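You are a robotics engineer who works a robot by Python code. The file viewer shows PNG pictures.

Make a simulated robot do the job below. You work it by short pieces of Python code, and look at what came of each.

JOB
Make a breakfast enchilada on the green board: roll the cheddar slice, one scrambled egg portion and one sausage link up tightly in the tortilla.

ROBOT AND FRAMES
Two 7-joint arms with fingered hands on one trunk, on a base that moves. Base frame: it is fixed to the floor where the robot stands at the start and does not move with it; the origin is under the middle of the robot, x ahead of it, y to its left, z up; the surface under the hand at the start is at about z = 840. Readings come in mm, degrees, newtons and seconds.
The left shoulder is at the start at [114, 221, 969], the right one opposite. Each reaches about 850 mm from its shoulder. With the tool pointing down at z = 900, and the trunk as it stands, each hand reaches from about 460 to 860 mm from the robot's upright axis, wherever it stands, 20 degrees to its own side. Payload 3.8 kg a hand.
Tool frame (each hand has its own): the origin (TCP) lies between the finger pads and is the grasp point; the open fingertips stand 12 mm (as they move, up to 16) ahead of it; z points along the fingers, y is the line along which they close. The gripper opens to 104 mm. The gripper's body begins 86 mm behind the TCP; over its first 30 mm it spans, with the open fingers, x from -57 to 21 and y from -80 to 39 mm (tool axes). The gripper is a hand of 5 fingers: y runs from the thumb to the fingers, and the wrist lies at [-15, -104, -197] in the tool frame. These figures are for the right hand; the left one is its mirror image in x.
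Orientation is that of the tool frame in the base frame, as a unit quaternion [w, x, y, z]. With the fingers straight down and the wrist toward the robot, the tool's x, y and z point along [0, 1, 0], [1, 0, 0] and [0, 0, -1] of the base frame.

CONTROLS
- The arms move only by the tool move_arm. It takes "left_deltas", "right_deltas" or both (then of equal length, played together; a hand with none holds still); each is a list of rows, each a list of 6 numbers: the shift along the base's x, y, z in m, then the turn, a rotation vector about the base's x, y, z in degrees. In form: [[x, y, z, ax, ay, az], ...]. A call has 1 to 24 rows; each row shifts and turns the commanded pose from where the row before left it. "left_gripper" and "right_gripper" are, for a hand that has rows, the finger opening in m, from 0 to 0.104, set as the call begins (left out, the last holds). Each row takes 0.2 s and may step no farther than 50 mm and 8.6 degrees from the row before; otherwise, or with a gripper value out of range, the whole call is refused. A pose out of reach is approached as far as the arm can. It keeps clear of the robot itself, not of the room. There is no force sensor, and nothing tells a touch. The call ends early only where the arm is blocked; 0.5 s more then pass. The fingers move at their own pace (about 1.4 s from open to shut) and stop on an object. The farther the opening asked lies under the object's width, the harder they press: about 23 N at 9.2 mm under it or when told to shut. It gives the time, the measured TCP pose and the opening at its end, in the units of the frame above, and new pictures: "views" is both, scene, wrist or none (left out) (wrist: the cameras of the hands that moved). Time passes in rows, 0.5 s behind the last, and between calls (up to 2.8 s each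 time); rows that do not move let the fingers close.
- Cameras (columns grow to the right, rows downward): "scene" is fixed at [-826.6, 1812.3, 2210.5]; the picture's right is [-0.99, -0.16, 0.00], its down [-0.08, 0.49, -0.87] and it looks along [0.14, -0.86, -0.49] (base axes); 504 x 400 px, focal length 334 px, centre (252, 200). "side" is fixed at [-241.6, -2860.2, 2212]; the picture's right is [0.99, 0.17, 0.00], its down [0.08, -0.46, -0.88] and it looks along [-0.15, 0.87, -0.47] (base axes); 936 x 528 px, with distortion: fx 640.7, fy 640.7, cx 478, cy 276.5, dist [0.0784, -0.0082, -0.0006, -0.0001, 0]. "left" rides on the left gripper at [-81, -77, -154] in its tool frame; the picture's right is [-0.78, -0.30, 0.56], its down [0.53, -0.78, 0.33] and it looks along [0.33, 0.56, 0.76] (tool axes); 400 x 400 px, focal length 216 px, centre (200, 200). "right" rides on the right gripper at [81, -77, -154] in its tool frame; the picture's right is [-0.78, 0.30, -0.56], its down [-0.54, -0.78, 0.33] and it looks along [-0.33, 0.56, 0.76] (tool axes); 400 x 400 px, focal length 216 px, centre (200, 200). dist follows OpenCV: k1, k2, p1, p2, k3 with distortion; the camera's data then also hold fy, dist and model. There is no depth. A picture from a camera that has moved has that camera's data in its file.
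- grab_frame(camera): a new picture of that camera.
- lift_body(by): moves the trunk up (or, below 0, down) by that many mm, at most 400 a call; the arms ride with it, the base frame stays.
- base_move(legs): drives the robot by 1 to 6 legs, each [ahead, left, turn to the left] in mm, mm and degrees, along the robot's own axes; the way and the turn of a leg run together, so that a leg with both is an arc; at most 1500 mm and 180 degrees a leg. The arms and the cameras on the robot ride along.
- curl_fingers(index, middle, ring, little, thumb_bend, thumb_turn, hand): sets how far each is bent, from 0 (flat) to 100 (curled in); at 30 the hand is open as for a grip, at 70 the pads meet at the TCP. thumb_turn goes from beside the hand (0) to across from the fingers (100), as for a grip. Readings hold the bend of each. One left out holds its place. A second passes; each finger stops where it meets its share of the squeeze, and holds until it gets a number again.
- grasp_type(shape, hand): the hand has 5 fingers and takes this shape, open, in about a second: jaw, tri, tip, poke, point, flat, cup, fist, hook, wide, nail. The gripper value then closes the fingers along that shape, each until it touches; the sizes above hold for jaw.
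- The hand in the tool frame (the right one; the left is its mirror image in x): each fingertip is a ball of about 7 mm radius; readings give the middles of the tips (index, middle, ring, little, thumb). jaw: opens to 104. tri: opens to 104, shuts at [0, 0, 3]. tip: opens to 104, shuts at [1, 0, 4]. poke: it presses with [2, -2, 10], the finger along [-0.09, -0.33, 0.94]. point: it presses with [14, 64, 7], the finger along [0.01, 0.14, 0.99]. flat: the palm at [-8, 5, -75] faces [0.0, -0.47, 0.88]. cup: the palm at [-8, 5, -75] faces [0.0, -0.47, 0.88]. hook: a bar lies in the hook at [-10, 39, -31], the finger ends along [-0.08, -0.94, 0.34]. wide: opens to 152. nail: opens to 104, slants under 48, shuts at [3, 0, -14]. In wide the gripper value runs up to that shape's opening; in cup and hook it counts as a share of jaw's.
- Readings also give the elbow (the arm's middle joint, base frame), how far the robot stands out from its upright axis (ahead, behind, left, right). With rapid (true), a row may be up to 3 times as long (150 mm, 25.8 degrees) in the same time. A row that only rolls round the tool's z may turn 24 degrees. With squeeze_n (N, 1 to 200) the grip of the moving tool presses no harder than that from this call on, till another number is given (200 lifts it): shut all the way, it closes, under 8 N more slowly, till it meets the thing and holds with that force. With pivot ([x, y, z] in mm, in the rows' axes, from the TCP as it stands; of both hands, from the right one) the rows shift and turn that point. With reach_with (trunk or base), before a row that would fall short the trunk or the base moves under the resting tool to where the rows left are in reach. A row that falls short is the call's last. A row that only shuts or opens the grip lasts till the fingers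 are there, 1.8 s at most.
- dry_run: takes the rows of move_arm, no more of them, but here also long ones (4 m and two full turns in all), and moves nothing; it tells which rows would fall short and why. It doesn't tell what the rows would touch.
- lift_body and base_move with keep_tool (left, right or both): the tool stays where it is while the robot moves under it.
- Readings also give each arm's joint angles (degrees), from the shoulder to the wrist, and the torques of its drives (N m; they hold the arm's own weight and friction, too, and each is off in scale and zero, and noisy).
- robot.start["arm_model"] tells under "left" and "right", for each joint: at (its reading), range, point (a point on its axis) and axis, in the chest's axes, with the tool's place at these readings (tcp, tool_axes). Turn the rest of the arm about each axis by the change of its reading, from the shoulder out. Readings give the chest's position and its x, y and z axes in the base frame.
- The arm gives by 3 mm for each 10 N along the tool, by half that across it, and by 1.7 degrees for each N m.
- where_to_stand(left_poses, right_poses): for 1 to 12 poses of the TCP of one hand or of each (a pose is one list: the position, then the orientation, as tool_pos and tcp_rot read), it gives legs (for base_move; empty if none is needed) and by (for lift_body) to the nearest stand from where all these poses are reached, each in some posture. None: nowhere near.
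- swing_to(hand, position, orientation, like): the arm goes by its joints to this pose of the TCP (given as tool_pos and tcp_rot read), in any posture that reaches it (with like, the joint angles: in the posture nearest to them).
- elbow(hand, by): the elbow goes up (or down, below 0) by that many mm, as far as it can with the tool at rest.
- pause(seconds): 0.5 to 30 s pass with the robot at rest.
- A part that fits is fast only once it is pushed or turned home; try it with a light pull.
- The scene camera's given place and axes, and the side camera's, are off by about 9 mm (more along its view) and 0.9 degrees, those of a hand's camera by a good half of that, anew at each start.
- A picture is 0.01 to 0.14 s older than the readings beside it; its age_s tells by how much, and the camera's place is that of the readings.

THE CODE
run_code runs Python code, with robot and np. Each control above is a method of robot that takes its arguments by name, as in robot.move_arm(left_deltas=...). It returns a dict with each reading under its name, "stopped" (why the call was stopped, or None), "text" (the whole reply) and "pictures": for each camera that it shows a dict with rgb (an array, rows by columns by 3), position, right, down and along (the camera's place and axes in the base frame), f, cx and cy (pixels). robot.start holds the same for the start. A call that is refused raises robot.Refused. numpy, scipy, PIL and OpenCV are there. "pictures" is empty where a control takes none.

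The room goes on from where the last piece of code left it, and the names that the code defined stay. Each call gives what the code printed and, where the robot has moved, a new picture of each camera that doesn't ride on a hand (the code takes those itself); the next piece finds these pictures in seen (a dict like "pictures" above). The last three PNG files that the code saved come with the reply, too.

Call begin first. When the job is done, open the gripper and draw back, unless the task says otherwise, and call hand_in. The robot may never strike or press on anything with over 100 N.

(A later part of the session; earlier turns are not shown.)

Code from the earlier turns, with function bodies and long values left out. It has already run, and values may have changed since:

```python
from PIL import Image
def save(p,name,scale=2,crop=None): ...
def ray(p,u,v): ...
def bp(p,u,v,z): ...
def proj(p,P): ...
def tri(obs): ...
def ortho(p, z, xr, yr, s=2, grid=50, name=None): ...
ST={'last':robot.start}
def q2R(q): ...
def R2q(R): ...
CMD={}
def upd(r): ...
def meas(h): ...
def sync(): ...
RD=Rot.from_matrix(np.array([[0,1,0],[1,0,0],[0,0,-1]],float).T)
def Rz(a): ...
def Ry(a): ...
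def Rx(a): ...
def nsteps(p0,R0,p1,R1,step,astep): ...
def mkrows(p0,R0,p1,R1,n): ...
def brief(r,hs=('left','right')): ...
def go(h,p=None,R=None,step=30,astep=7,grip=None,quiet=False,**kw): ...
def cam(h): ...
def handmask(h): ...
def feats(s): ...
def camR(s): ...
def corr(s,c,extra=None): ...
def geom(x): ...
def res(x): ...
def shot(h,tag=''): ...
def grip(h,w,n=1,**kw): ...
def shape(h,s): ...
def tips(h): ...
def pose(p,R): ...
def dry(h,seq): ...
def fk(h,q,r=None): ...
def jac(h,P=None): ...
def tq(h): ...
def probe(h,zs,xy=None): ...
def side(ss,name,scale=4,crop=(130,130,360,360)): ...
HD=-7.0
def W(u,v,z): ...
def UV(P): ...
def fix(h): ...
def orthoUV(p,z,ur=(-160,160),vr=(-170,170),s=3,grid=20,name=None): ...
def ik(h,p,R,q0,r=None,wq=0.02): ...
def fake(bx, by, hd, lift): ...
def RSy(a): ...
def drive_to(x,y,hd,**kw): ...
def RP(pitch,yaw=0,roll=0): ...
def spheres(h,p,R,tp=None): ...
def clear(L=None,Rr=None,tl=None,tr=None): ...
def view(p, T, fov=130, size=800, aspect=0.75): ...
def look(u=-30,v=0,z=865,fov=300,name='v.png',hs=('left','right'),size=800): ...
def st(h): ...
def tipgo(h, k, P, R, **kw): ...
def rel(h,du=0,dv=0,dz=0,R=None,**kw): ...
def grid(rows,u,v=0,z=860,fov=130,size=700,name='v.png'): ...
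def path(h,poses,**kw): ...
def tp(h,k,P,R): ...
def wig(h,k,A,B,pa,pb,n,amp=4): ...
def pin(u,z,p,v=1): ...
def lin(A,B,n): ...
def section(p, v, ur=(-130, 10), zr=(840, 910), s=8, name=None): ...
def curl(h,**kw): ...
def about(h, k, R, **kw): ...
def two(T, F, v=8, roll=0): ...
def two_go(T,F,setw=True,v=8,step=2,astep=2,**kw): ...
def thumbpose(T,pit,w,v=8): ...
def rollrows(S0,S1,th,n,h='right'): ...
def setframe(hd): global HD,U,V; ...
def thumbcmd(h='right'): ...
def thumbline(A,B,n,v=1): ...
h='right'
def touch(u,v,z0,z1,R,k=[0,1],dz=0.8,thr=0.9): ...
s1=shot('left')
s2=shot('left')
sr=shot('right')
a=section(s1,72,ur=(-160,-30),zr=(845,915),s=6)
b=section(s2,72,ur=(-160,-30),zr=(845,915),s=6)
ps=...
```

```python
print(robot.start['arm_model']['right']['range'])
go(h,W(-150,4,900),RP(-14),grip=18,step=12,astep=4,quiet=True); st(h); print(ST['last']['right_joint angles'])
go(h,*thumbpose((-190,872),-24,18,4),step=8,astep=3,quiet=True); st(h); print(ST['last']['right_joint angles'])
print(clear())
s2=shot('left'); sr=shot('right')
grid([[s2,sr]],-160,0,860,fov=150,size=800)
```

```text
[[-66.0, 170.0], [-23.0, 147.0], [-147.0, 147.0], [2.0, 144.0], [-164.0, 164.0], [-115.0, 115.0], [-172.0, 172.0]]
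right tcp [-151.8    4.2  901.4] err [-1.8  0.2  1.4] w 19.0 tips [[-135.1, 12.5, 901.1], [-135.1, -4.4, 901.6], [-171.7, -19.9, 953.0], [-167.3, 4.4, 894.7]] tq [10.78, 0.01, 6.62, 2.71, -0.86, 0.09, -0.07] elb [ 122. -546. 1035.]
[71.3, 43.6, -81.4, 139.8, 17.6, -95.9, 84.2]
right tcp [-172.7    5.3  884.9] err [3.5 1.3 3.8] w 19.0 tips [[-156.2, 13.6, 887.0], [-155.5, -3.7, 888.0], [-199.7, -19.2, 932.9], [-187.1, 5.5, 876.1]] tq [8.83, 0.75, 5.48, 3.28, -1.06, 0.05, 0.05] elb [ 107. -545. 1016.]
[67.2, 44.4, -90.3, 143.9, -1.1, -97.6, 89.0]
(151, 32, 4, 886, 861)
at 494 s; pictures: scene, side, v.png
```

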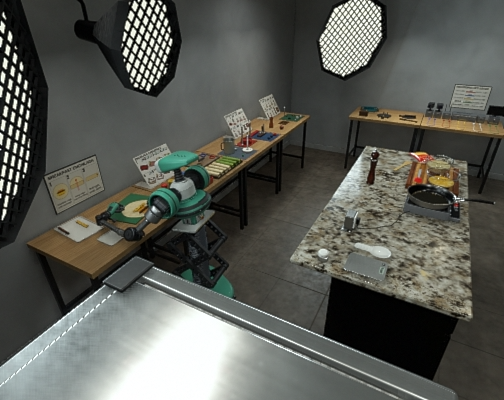

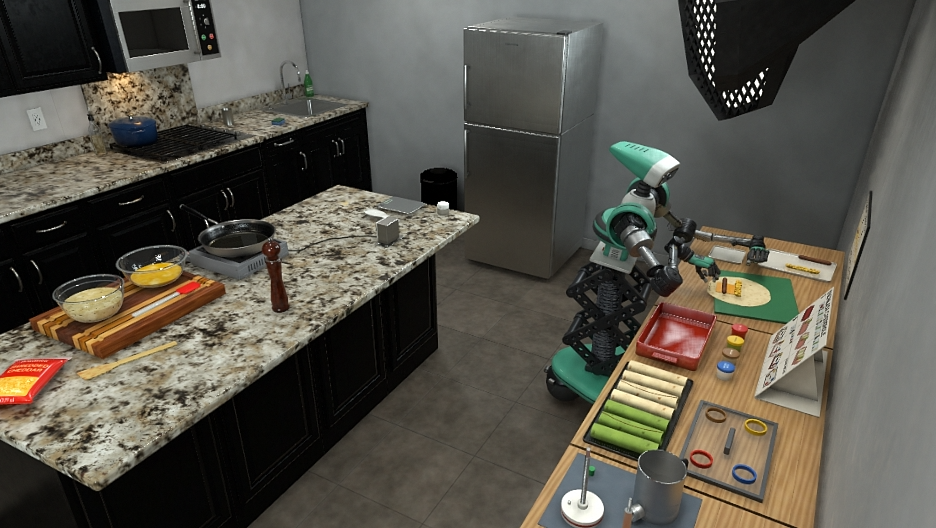

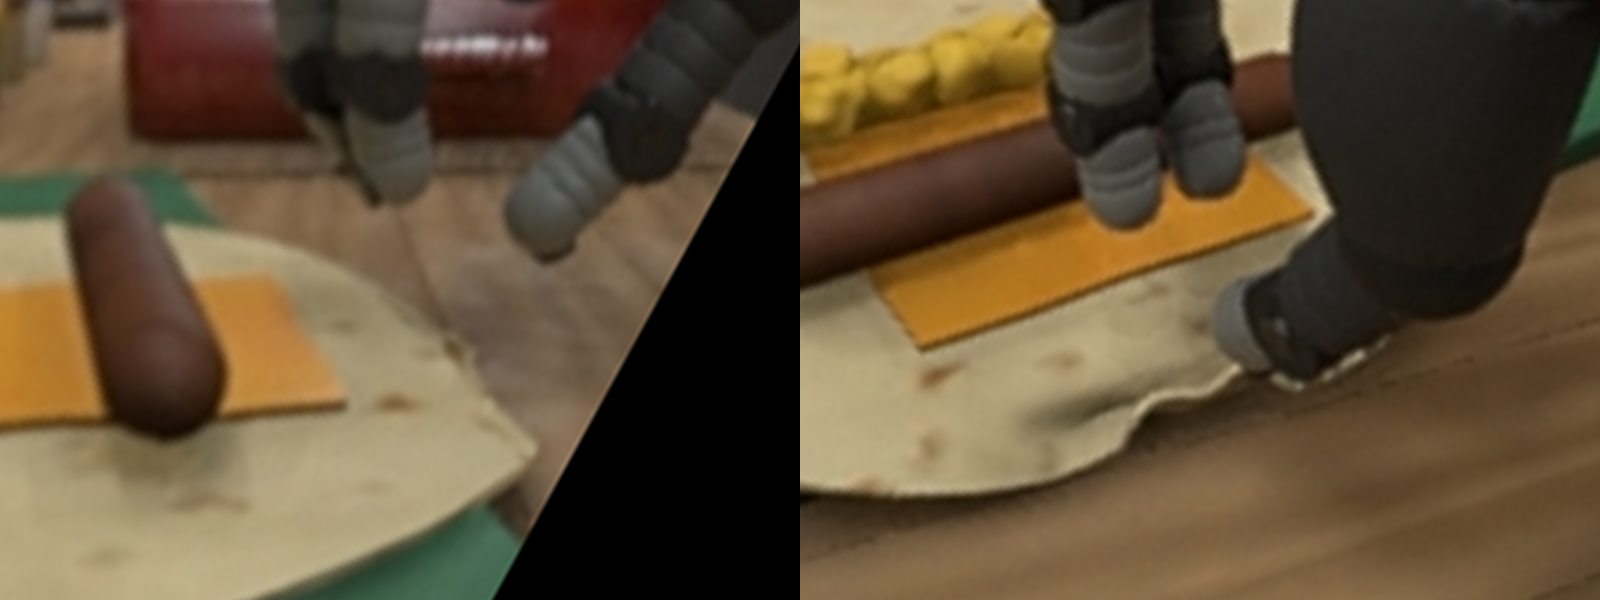

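```python
go(h,*thumbpose((-190,862),-20,18,7),step=3,astep=2,quiet=True); st(h); print(ST['last']['right_joint angles'])
go(h,*thumbpose((-190,851),-20,18,7),step=3,astep=2,quiet=True); st(h); print(ST['last']['right_joint angles'])
go('left',W(-45,125,914),RP(-53,-90),quiet=True); st('left'); print(clear())
s2=shot('left'); sr=shot('right')
grid([[s2,sr]],-165,5,855,fov=130,size=800)
```

```text
right tcp [-171.8    8.4  875.3] err [3.9 1.4 5.2] w 19.0 tips [[-155.1, 16.6, 876.3], [-154.4, -0.7, 877.3], [-195.6, -15.8, 925.1], [-186.7, 8.6, 867.4]] tq [9.32, 0.32, 5.72, 3.64, -1.02, 0.04, 0.0] elb [ 111. -541. 1015.]
[66.8, 43.4, -88.6, 142.0, 3.4, -97.0, 88.1]
right tcp [-170.3   10.2  862.3] err [5.3 3.2 3.2] w 19.0 tips [[-153.6, 18.5, 863.3], [-152.9, 1.2, 864.3], [-194.2, -14.0, 912.1], [-185.3, 10.4, 854.4]] tq [9.17, 0.9, 6.19, 3.72, -0.96, 0.03, -0.02] elb [ 112. -540. 1012.]
[66.8, 43.3, -90.7, 140.7, 1.9, -95.8, 89.4]
left tcp [-43.  125.6 914.1] err [2.  0.6 0.1] w 0.0 tips [[-47.9, 174.9, 944.0], [-33.0, 175.8, 943.7], [-18.0, 180.9, 945.1], [-63.1, 130.0, 940.1]] tq [11.86, 1.8, 4.9, 5.15, 1.27, 0.12, 0.09] elb [238. 200. 920.]
(125, 32, 4, 893, 840)
at 497 s; pictures: scene, side, v.png
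```

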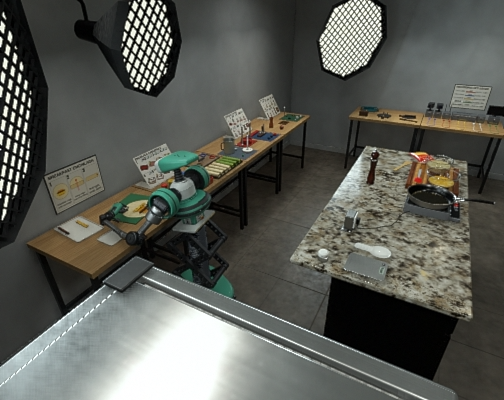

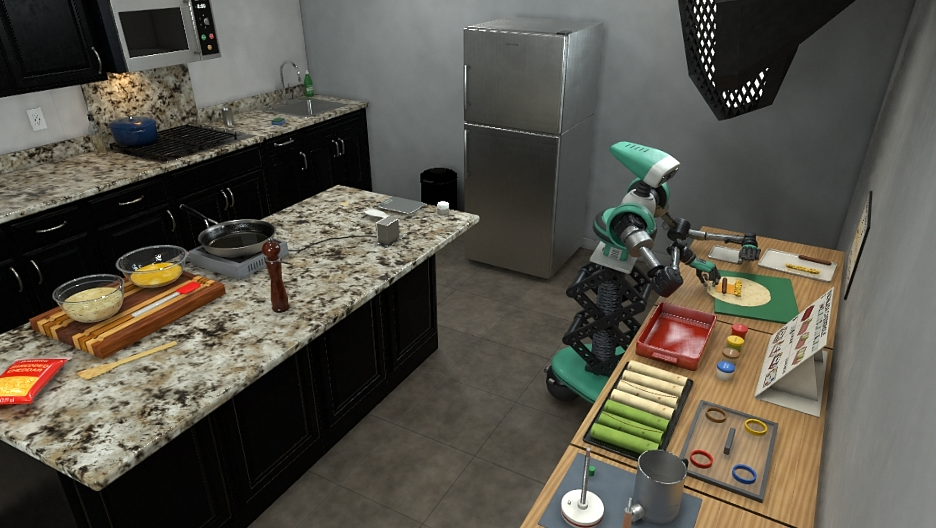

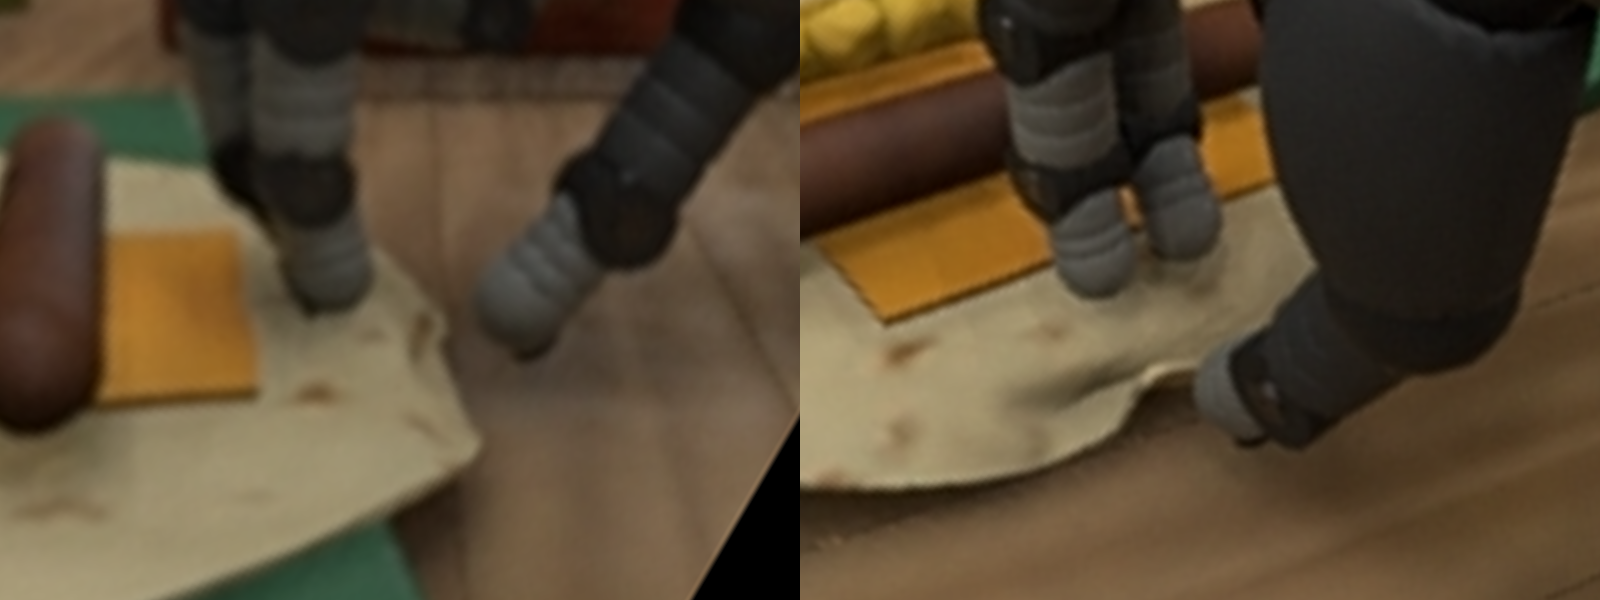

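```python
fix(h)
tipgo(h,4,W(-185,8,849.3),RP(-29),step=2,astep=2,quiet=True); st(h); print(ST['last']['right_joint angles'])
s1=shot('left'); r1=shot('right')
wig(h,4,(-185,8,849.3),(-175,8,849.5),-29,-29,6,amp=2); st(h)
s2=shot('left'); r2=shot('right')
grid([[s1,r1],[s2,r2]],-165,5,855,fov=110,size=700)
```

```text
right tcp [-172.1    6.6  859.4] err [-0.4 -1.2 -0.4] w 19.0 tips [[-155.9, 14.9, 863.4], [-155.3, -2.4, 864.3], [-204.4, -18.3, 903.9], [-185.5, 6.8, 849.0]] tq [8.46, 0.88, 5.29, 4.02, -1.14, -0.06, 0.02] elb [  99. -542. 1002.]
[64.1, 44.3, -97.9, 141.3, -16.0, -95.8, 93.0]
right tcp [-162.5    6.2  858.8] err [-0.8 -1.6 -1.2] w 18.5 tips [[-146.3, 14.5, 862.8], [-145.7, -2.8, 863.8], [-194.7, -18.4, 903.5], [-175.8, 6.4, 848.4]] tq [8.28, 1.24, 4.83, 3.06, -0.47, -0.05, -0.06] elb [ 101. -543. 1004.]
at 501 s; pictures: scene, side, v.png
```

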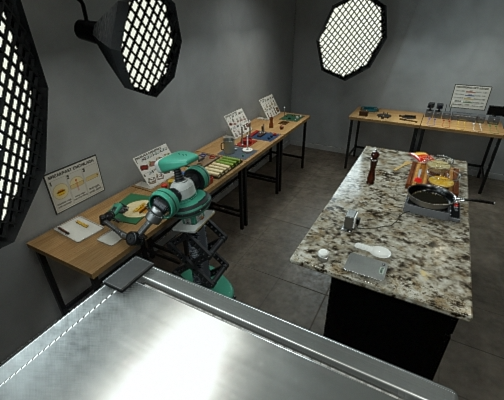

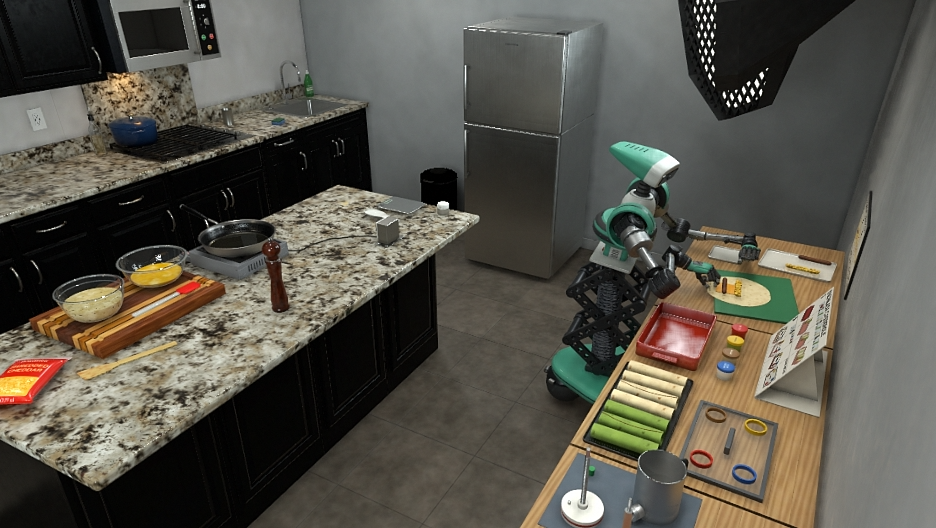

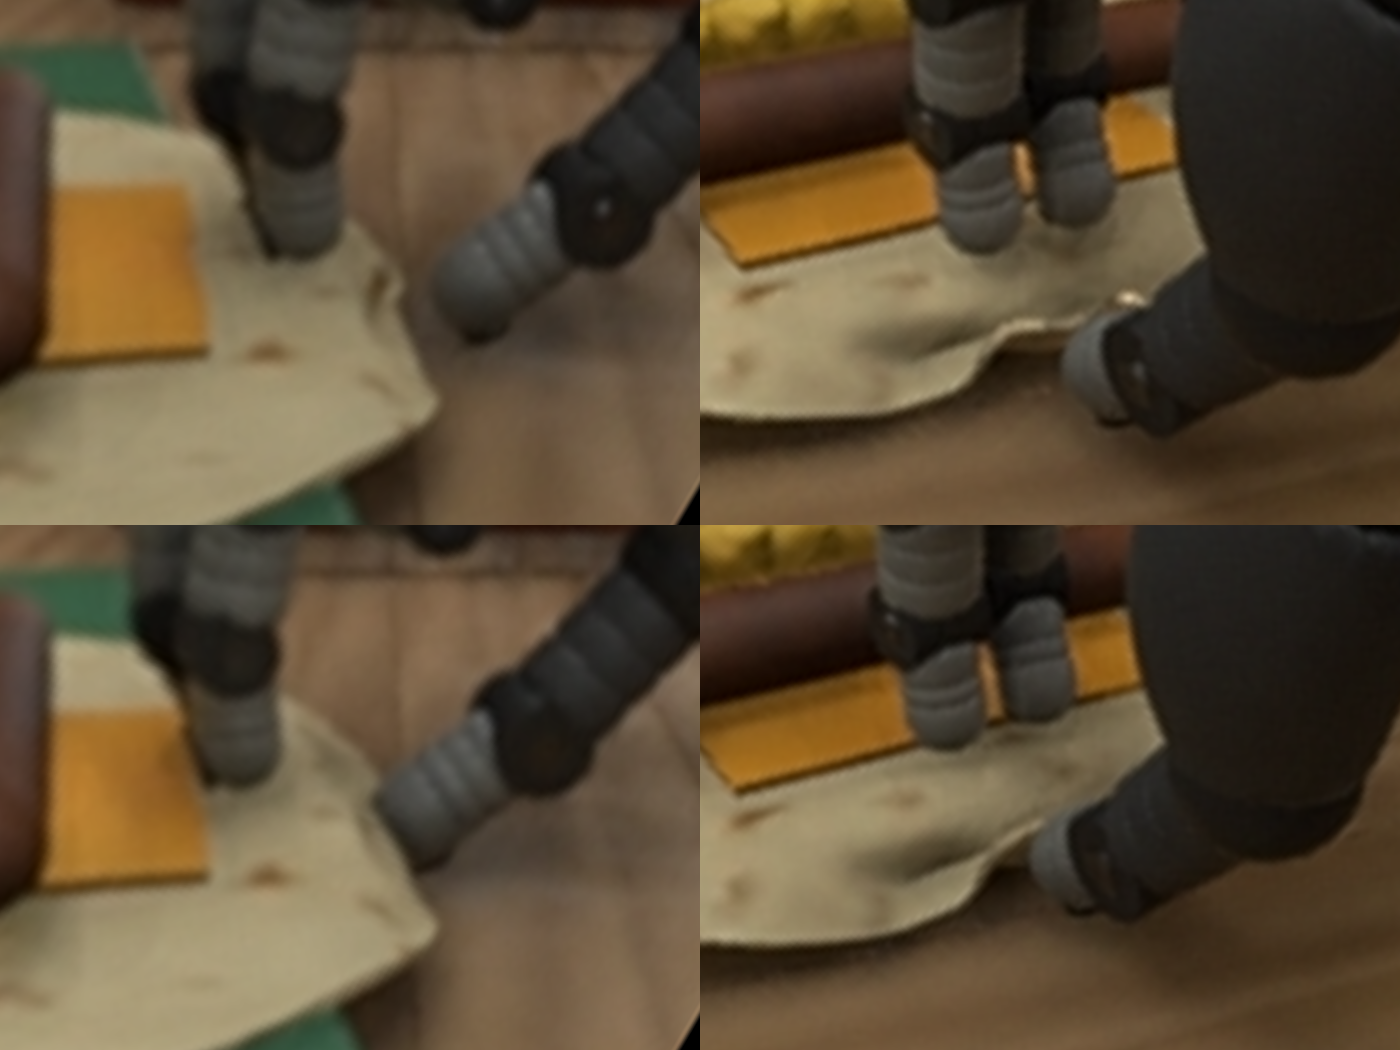

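```python
wig(h,4,(-175,8,849.5),(-167,8,853.5),-29,-29,6,amp=2); st(h)
s1=shot('left'); r1=shot('right')
wig(h,4,(-167,8,853.5),(-163,8,851.5),-29,-30,8,amp=3); st(h)
s2=shot('left'); r2=shot('right')
grid([[s1,r1],[s2,r2]],-155,5,857,fov=110,size=700)
```

```text
right tcp [-153.4    6.4  864.4] err [ 0.3 -1.4  0.4] w 18.5 tips [[-137.3, 14.8, 868.3], [-136.7, -2.5, 869.4], [-185.7, -18.0, 909.2], [-166.8, 6.6, 854.0]] tq [9.32, 1.12, 5.65, 3.89, -1.15, -0.02, 0.02] elb [ 106. -543. 1006.]
right tcp [-150.5    6.4  862.5] err [-0.6 -1.4  0.3] w 18.5 tips [[-134.4, 14.7, 866.7], [-133.8, -2.6, 867.7], [-183.4, -18.2, 906.7], [-163.7, 6.6, 851.9]] tq [9.16, 0.3, 6.24, 3.73, -1.02, -0.08, -0.02] elb [ 104. -540. 1005.]
at 504 s; pictures: scene, side, v.png
```

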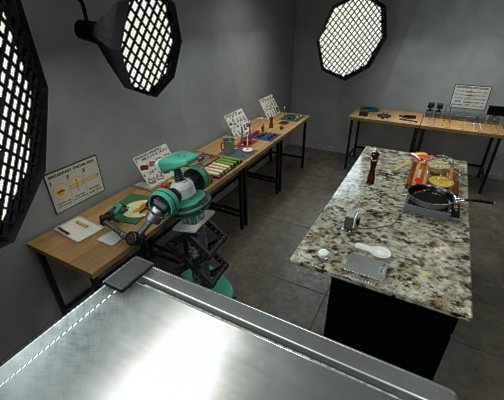

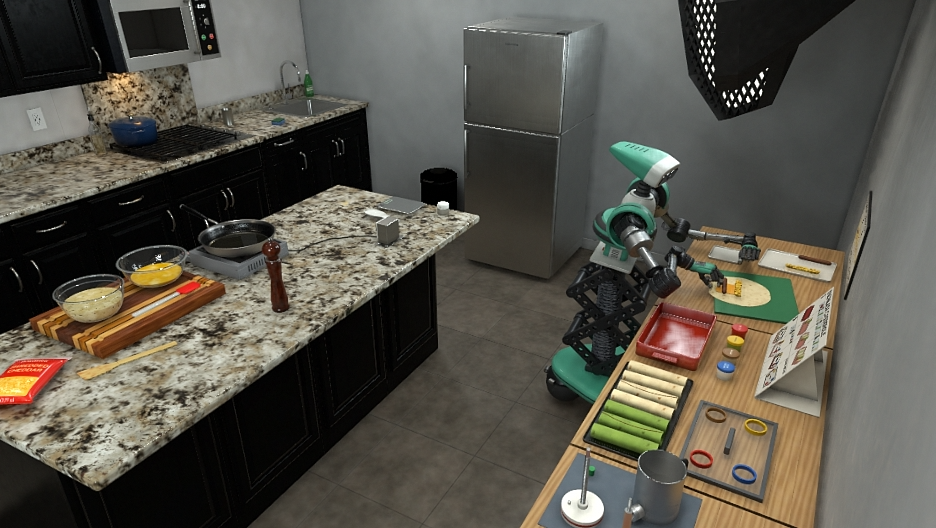

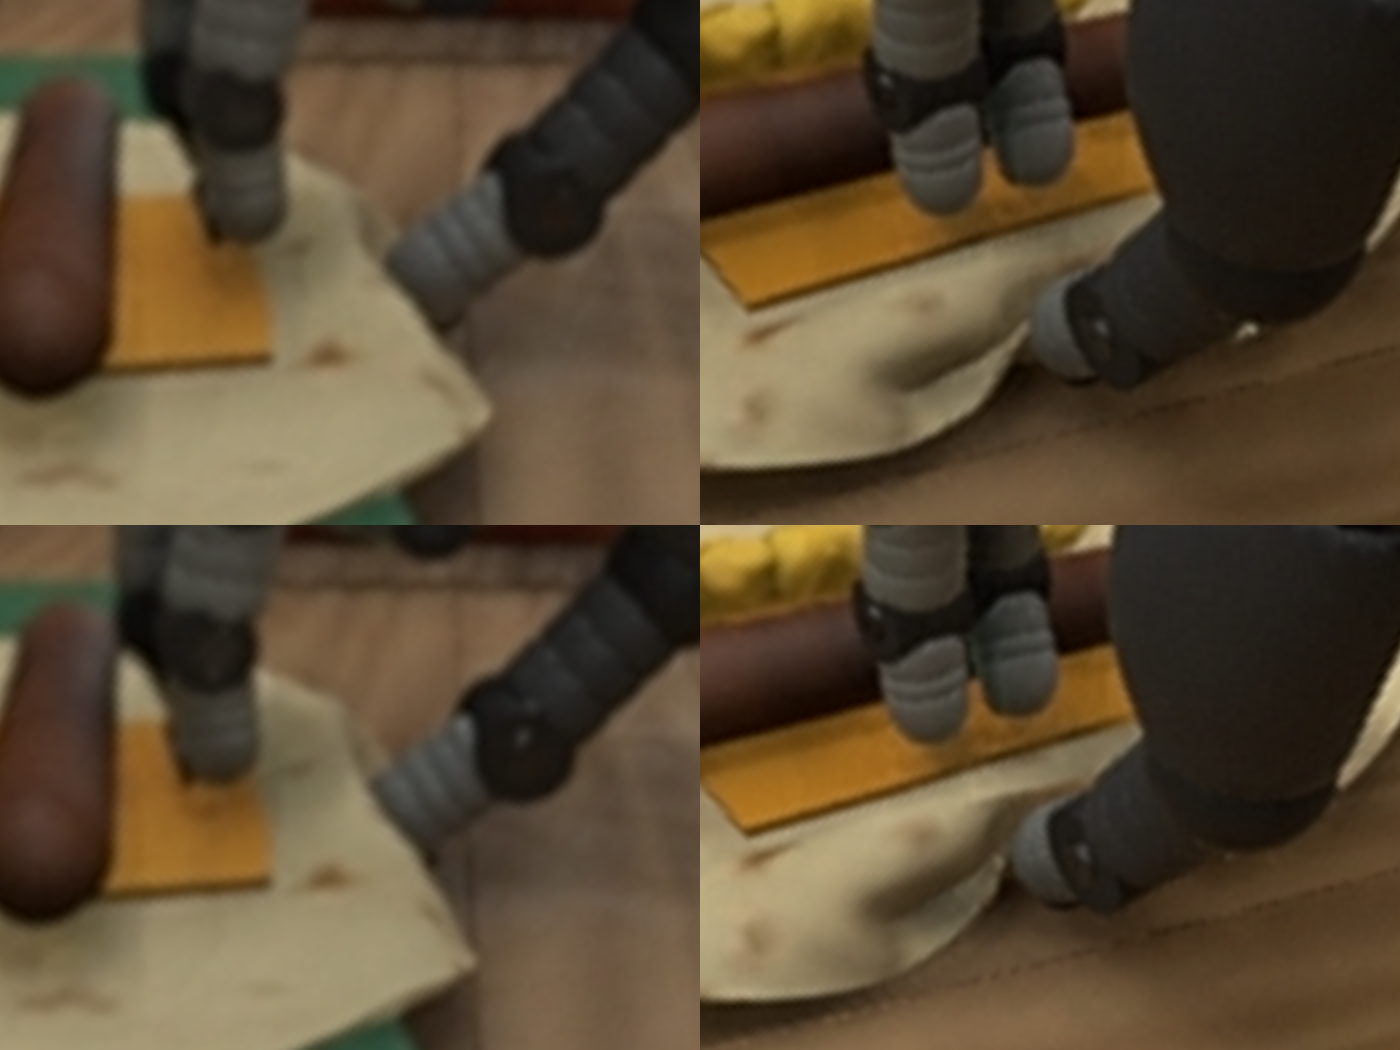

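```python
tipgo(h,4,W(-180,8,852),RP(-29),step=2,quiet=True); st(h)
s1=shot('left'); r1=shot('right')
tipgo(h,4,W(-176,8,880),RP(-18),step=4,astep=2,quiet=True); fix(h)
s2=shot('left'); r2=shot('right')
grid([[s1,r1],[s2,r2]],-155,5,857,fov=110,size=700)
go(h,W(-110,4,910),RP(-8),grip=40,step=12,quiet=True); fix(h)
go(h,W(-54,4,900),RP(-4),step=12,quiet=True); fix(h); st(h)
orthoUV(shot('right'),864,ur=(-200,20),vr=(-150,150),s=3,name='o.png');
```

```text
right tcp [-166.5    7.4  860.7] err [ 0.2 -0.4 -1.8] w 18.4 tips [[-150.3, 15.7, 864.7], [-149.7, -1.6, 865.6], [-198.6, -17.4, 905.3], [-179.8, 7.6, 850.3]] tq [8.84, 0.94, 5.62, 4.31, -0.98, -0.05, 0.04] elb [ 100. -543. 1006.]
right tcp [-54.8   2.6 898. ] err [0. 0. 0.] w 39.2 tips [[-27.3, 9.9, 896.1], [-27.0, -6.6, 895.8], [-65.6, -21.7, 952.2], [-82.8, 2.9, 893.6]] tq [13.44, 0.49, 7.91, 2.49, -0.81, 0.17, 0.0] elb [ 152. -528. 1046.]
at 511 s; pictures: scene, side, v.png, o.png
```

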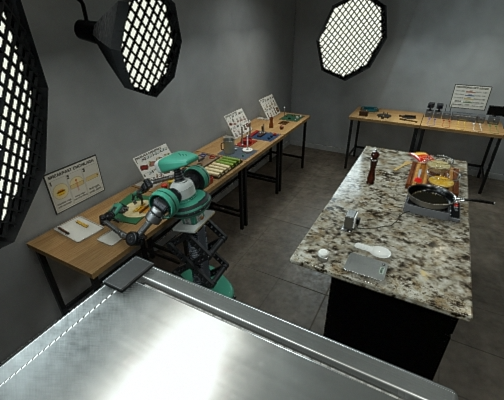

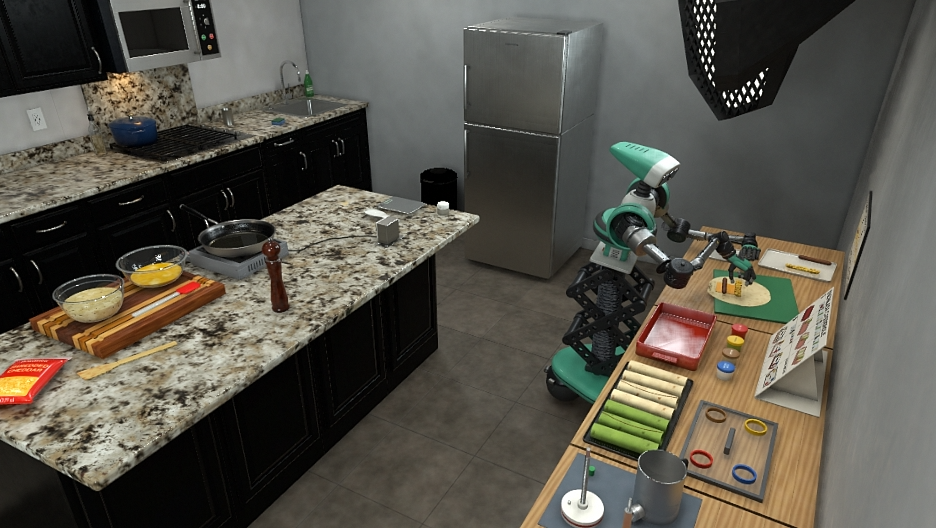

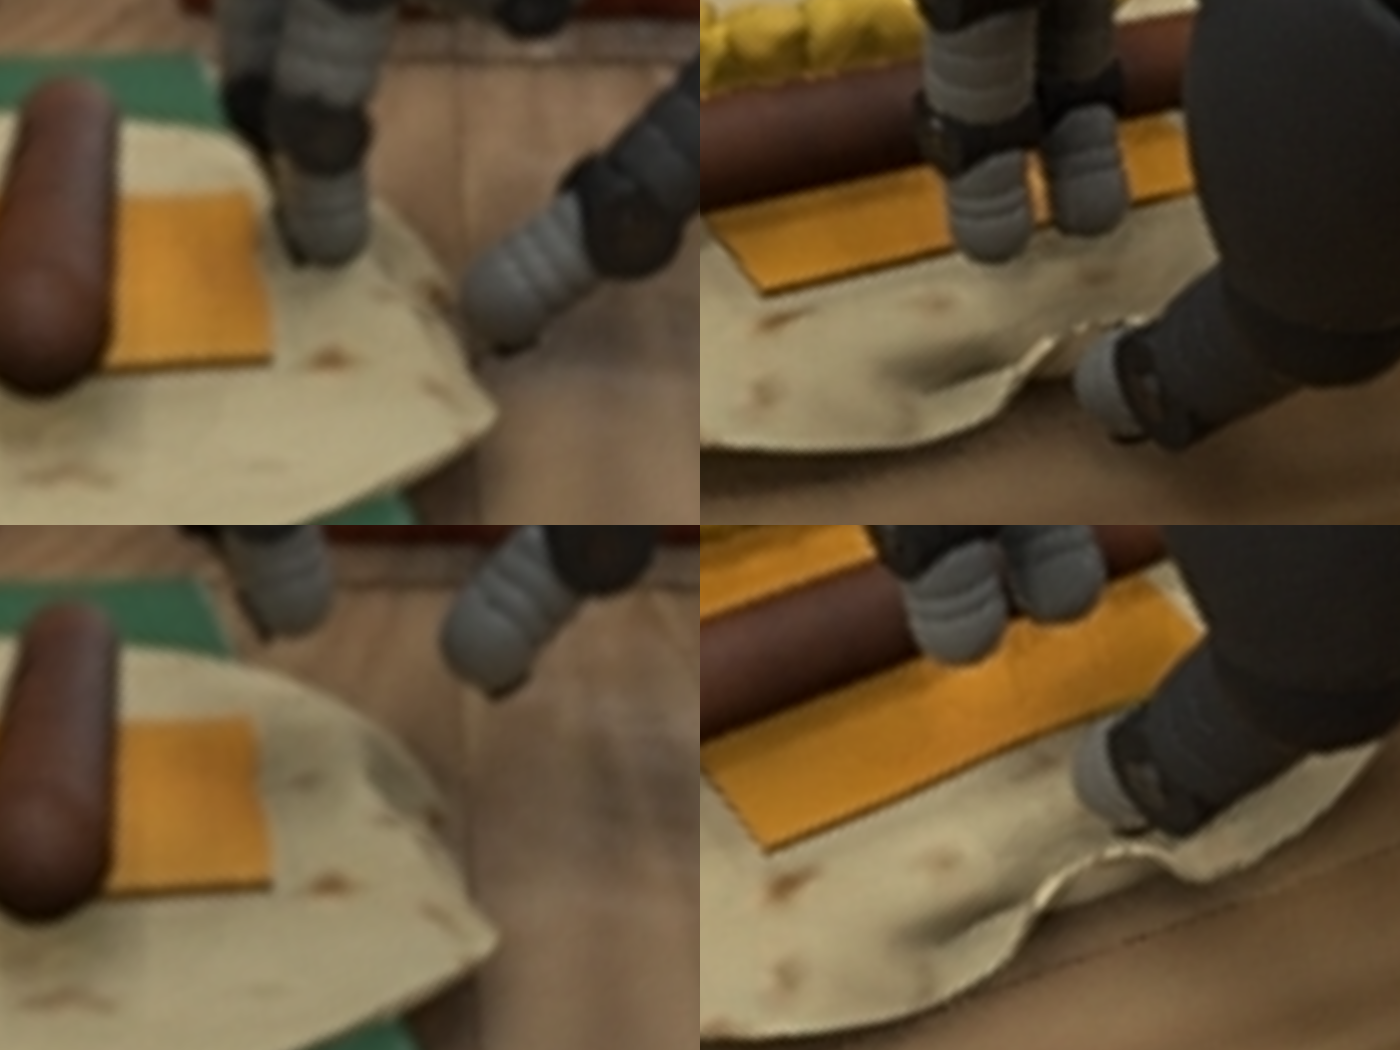

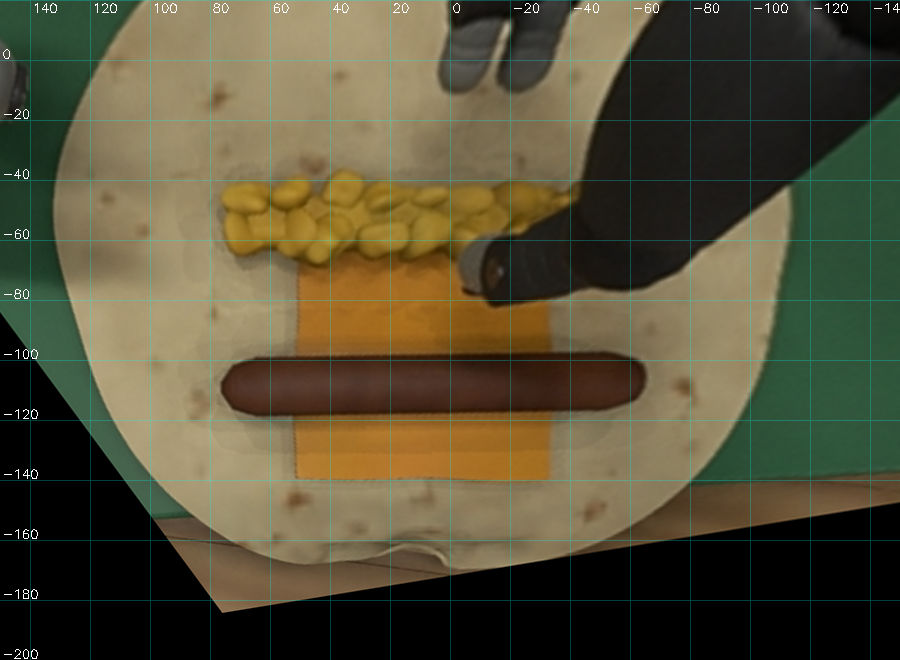

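```python
go(h,W(-53,4,873),RP(-4),step=4,quiet=True); st(h)
grip(h,0,1,squeeze_n=3); grip(h,0,3); st(h)
rel(h,dz=4,step=2,quiet=True)
rel(h,du=18,step=3,quiet=True); st(h)
rel(h,dz=-6,step=1.5,quiet=True); st(h)
grip(h,36,3); st(h)
rel(h,dz=32,step=5,quiet=True); fix(h)
go(h,W(-90,4,912),RP(-6),grip=18,step=12,quiet=True); fix(h)
sl=shot('left'); sr=shot('right')
orthoUV(sr,864,ur=(-200,20),vr=(-150,150),s=3,name='o.png')
section(sl,72,ur=(-180,-10),zr=(840,915),s=6,name='s.png');
```

```text
right tcp [-52.8   3.8 873.3] err [ 0.2 -0.2  0.3] w 39.2 tips [[-25.3, 11.2, 871.5], [-25.0, -5.3, 871.0], [-63.5, -20.9, 927.3], [-80.8, 4.0, 868.9]] tq [12.99, -0.13, 7.77, 2.25, -0.78, 0.25, 0.01] elb [ 146. -525. 1037.]
right tcp [-54.7   5.  872.6] err [-1.7  1.  -0.4] w 27.4 tips [[-34.5, 13.8, 870.8], [-33.9, -4.4, 870.2], [-65.2, -20.4, 932.0], [-76.2, 5.0, 867.6]] tq [13.21, 0.25, 7.85, 2.55, -0.71, 0.19, 0.0] elb [ 146. -526. 1037.]
right tcp [-34.2   4.  878.6] err [0.8 0.  1.6] w 27.3 tips [[-15.3, 13.1, 876.8], [-13.5, -5.3, 876.2], [-44.8, -21.2, 938.0], [-55.7, 4.0, 873.6]] tq [13.74, 0.54, 8.28, 2.14, -0.85, 0.33, 0.01] elb [ 154. -522. 1042.]
right tcp [-36.3   5.5 870.7] err [-1.3  1.5 -0.3] w 27.4 tips [[-17.4, 14.5, 868.9], [-17.3, -3.7, 868.4], [-46.9, -19.8, 930.1], [-57.8, 5.5, 865.7]] tq [13.73, 0.85, 7.98, 2.31, -0.79, 0.16, -0.02] elb [ 152. -524. 1039.]
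right tcp [-35.9   5.3 870.3] err [-0.9  1.3 -0.7] w 35.7 tips [[-11.1, 14.4, 868.5], [-10.7, -4.0, 868.4], [-46.4, -20.2, 925.5], [-61.5, 5.3, 865.7]] tq [13.62, 0.18, 8.08, 2.52, -0.73, 0.2, 0.0] elb [ 152. -524. 1039.]
at 523 s; pictures: scene, side, o.png, s.png
```

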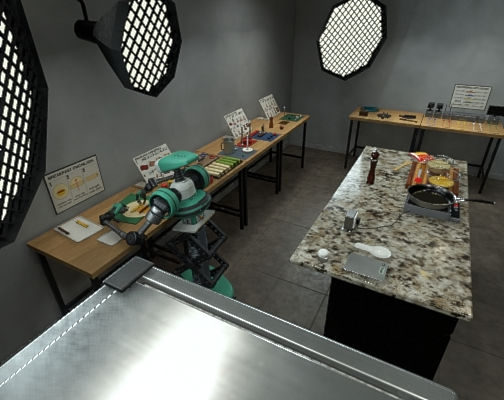

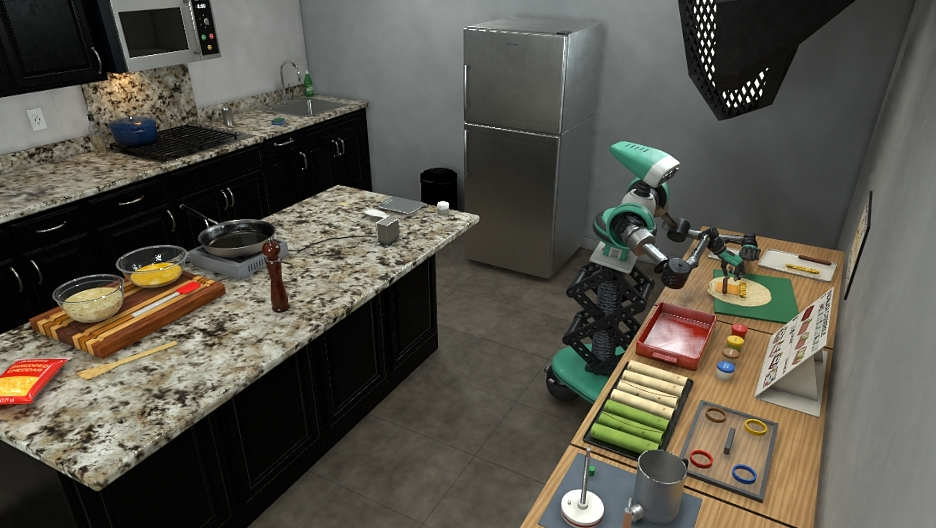

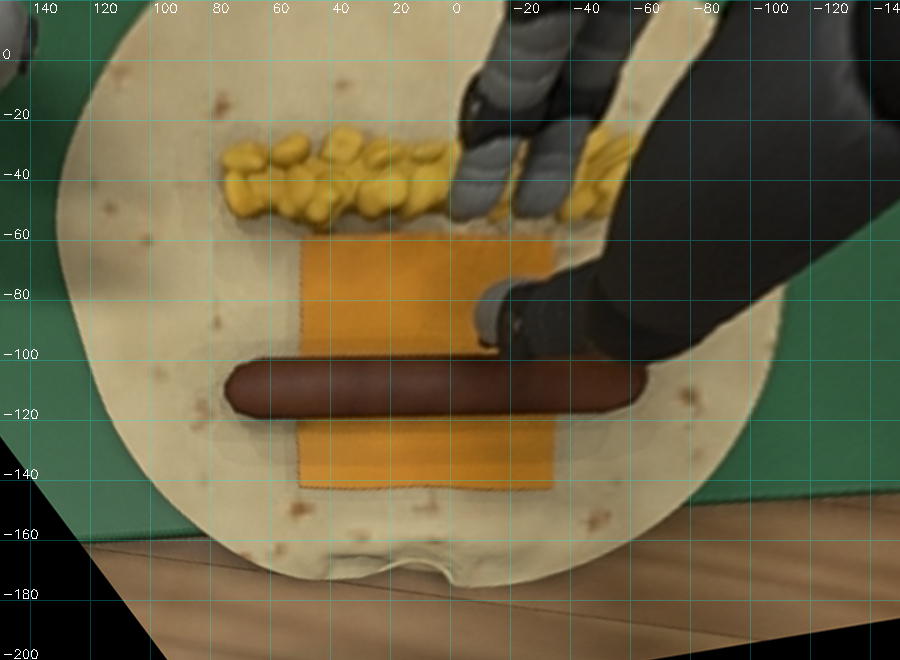

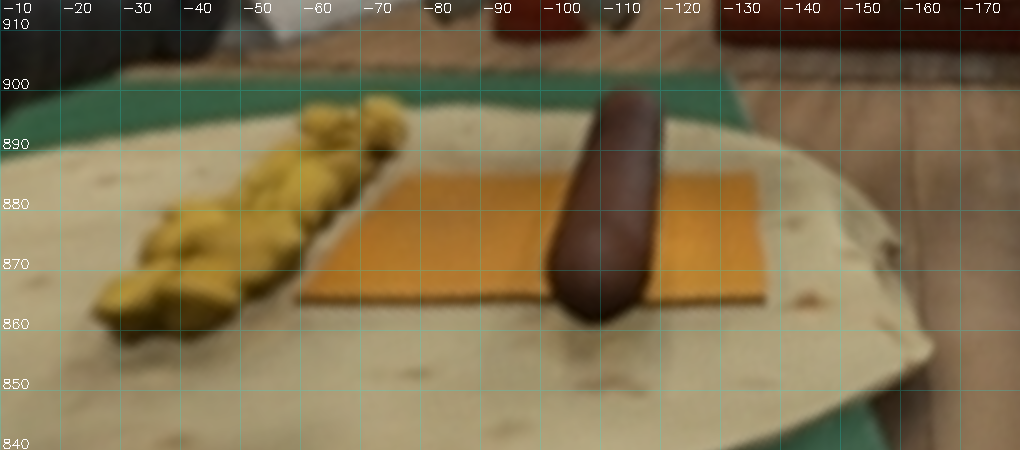

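```python
go(h,W(-150,12,895),RP(-14),step=12,astep=4,quiet=True)
go(h,*thumbpose((-184,866),-22,18,13),step=6,astep=3,quiet=True); fix(h); st(h)
tipgo(h,4,W(-184,13,849.3),RP(-29),step=3,astep=2,quiet=True); st(h); fix(h)
tipgo(h,4,W(-174,13,848.8),RP(-29),step=2,astep=2,quiet=True); st(h)
s1=shot('left'); r1=shot('right')
wig(h,4,(-174,13,848.8),(-166,13,849.3),-29,-29,8,amp=2); st(h)
s2=shot('left'); r2=shot('right')
grid([[s1,r1],[s2,r2]],-160,10,857,fov=100,size=700)
```

```text
right tcp [-168.2   13.   873. ] err [0. 0. 0.] w 19.3 tips [[-152.5, 22.0, 875.0], [-151.7, 4.0, 875.6], [-194.4, -11.8, 921.2], [-182.2, 12.6, 863.6]] tq [9.32, 0.8, 5.78, 3.56, -0.93, -0.09, -0.03] elb [ 117. -538. 1013.]
right tcp [-169.8   13.1  861.1] err [ 1.3 -0.2  0.9] w 19.3 tips [[-154.5, 22.2, 864.9], [-153.8, 4.2, 865.6], [-201.3, -11.8, 906.0], [-182.8, 12.8, 850.2]] tq [9.23, -0.01, 5.31, 3.84, -1.0, -0.14, 0.04] elb [ 112. -536. 1003.]
right tcp [-160.4   13.9  861. ] err [0.7 0.6 1.3] w 17.1 tips [[-145.0, 22.9, 864.9], [-144.3, 4.9, 865.4], [-191.9, -11.5, 905.6], [-171.9, 13.8, 850.5]] tq [8.64, 0.78, 5.01, 3.18, -0.76, -0.12, -0.05] elb [ 110. -539. 1006.]
right tcp [-156.8   15.4  860.5] err [-2.3  2.3  0.7] w 20.2 tips [[-141.5, 24.4, 864.4], [-140.7, 6.4, 864.9], [-188.3, -10.0, 905.1], [-169.8, 16.0, 850.3]] tq [8.06, 0.38, 4.58, 2.72, -0.69, -0.09, 0.01] elb [ 111. -534. 1004.]
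at 531 s; pictures: scene, side, v.png
```

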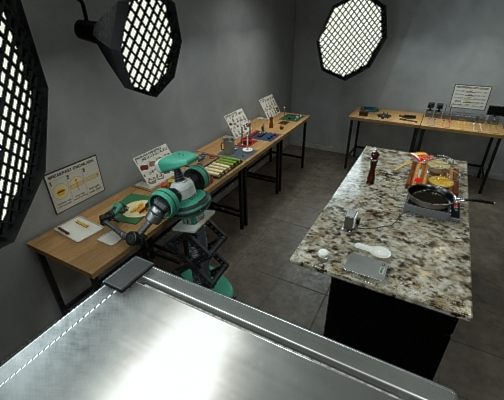

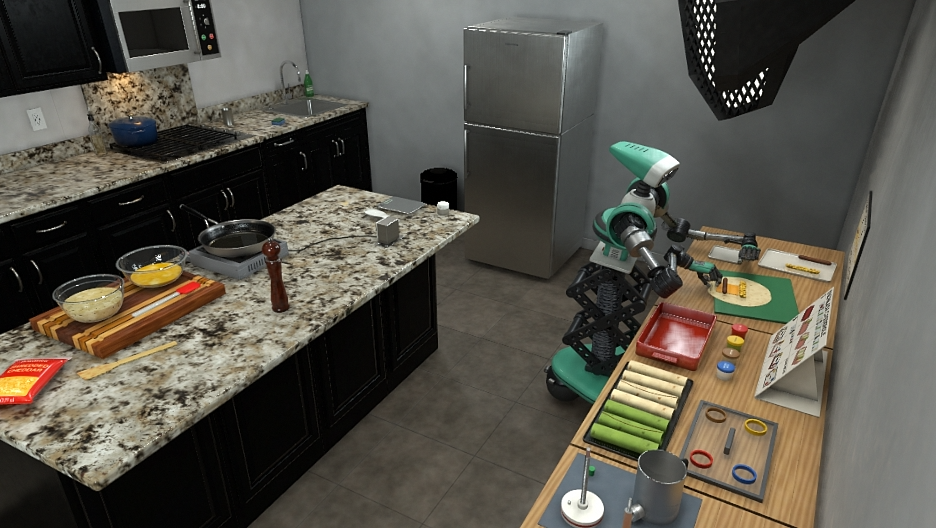

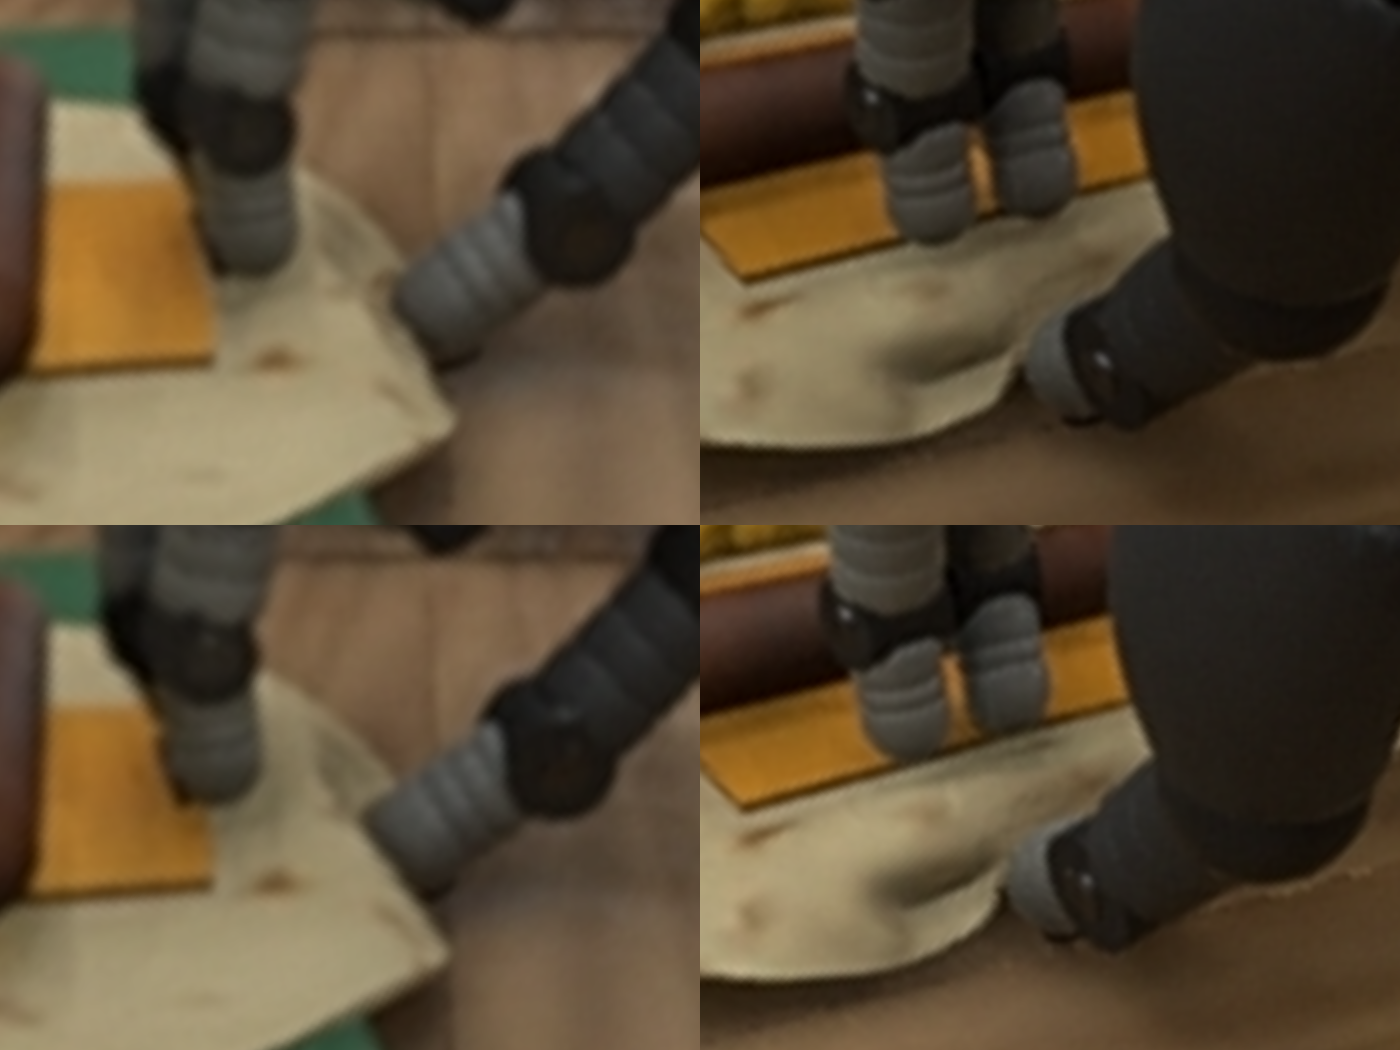

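```python
def thumbto(u,z,pit,v=13,n=6,amp=0):
    t=np.array(ST['last'][h+'_fingertips'])[4]; p0,R0=CMD[h]; A=UV(p0+R0.apply(t))
    p00=np.degrees((Rz(-HD)*R0*RD.inv()).as_rotvec()[1])
    wig(h,4,A,(u,v,z),p00,pit,n,amp=amp); st(h)
thumbto(-166,861,-29)
s1=shot('left'); r1=shot('right')
thumbto(-162,872,-29)
s2=shot('left'); r2=shot('right')
grid([[s1,r1],[s2,r2]],-150,10,865,fov=110,size=700)
```

```text
right tcp [-154.5   11.7  871. ] err [-1.5 -0.7 -0.2] w 19.8 tips [[-139.1, 20.7, 874.9], [-138.4, 2.7, 875.4], [-186.0, -13.6, 915.6], [-167.5, 12.4, 860.8]] tq [9.63, 0.0, 5.92, 4.11, -1.07, -0.14, -0.04] elb [ 114. -539. 1009.]
right tcp [-148.3   12.2  881.7] err [ 0.7 -0.2 -0.5] w 19.8 tips [[-132.9, 21.2, 885.6], [-132.2, 3.2, 886.1], [-179.8, -13.2, 926.3], [-161.3, 12.9, 871.5]] tq [9.9, 0.83, 6.19, 4.1, -1.04, -0.16, -0.03] elb [ 114. -540. 1015.]
at 535 s; pictures: scene, side, v.png
```

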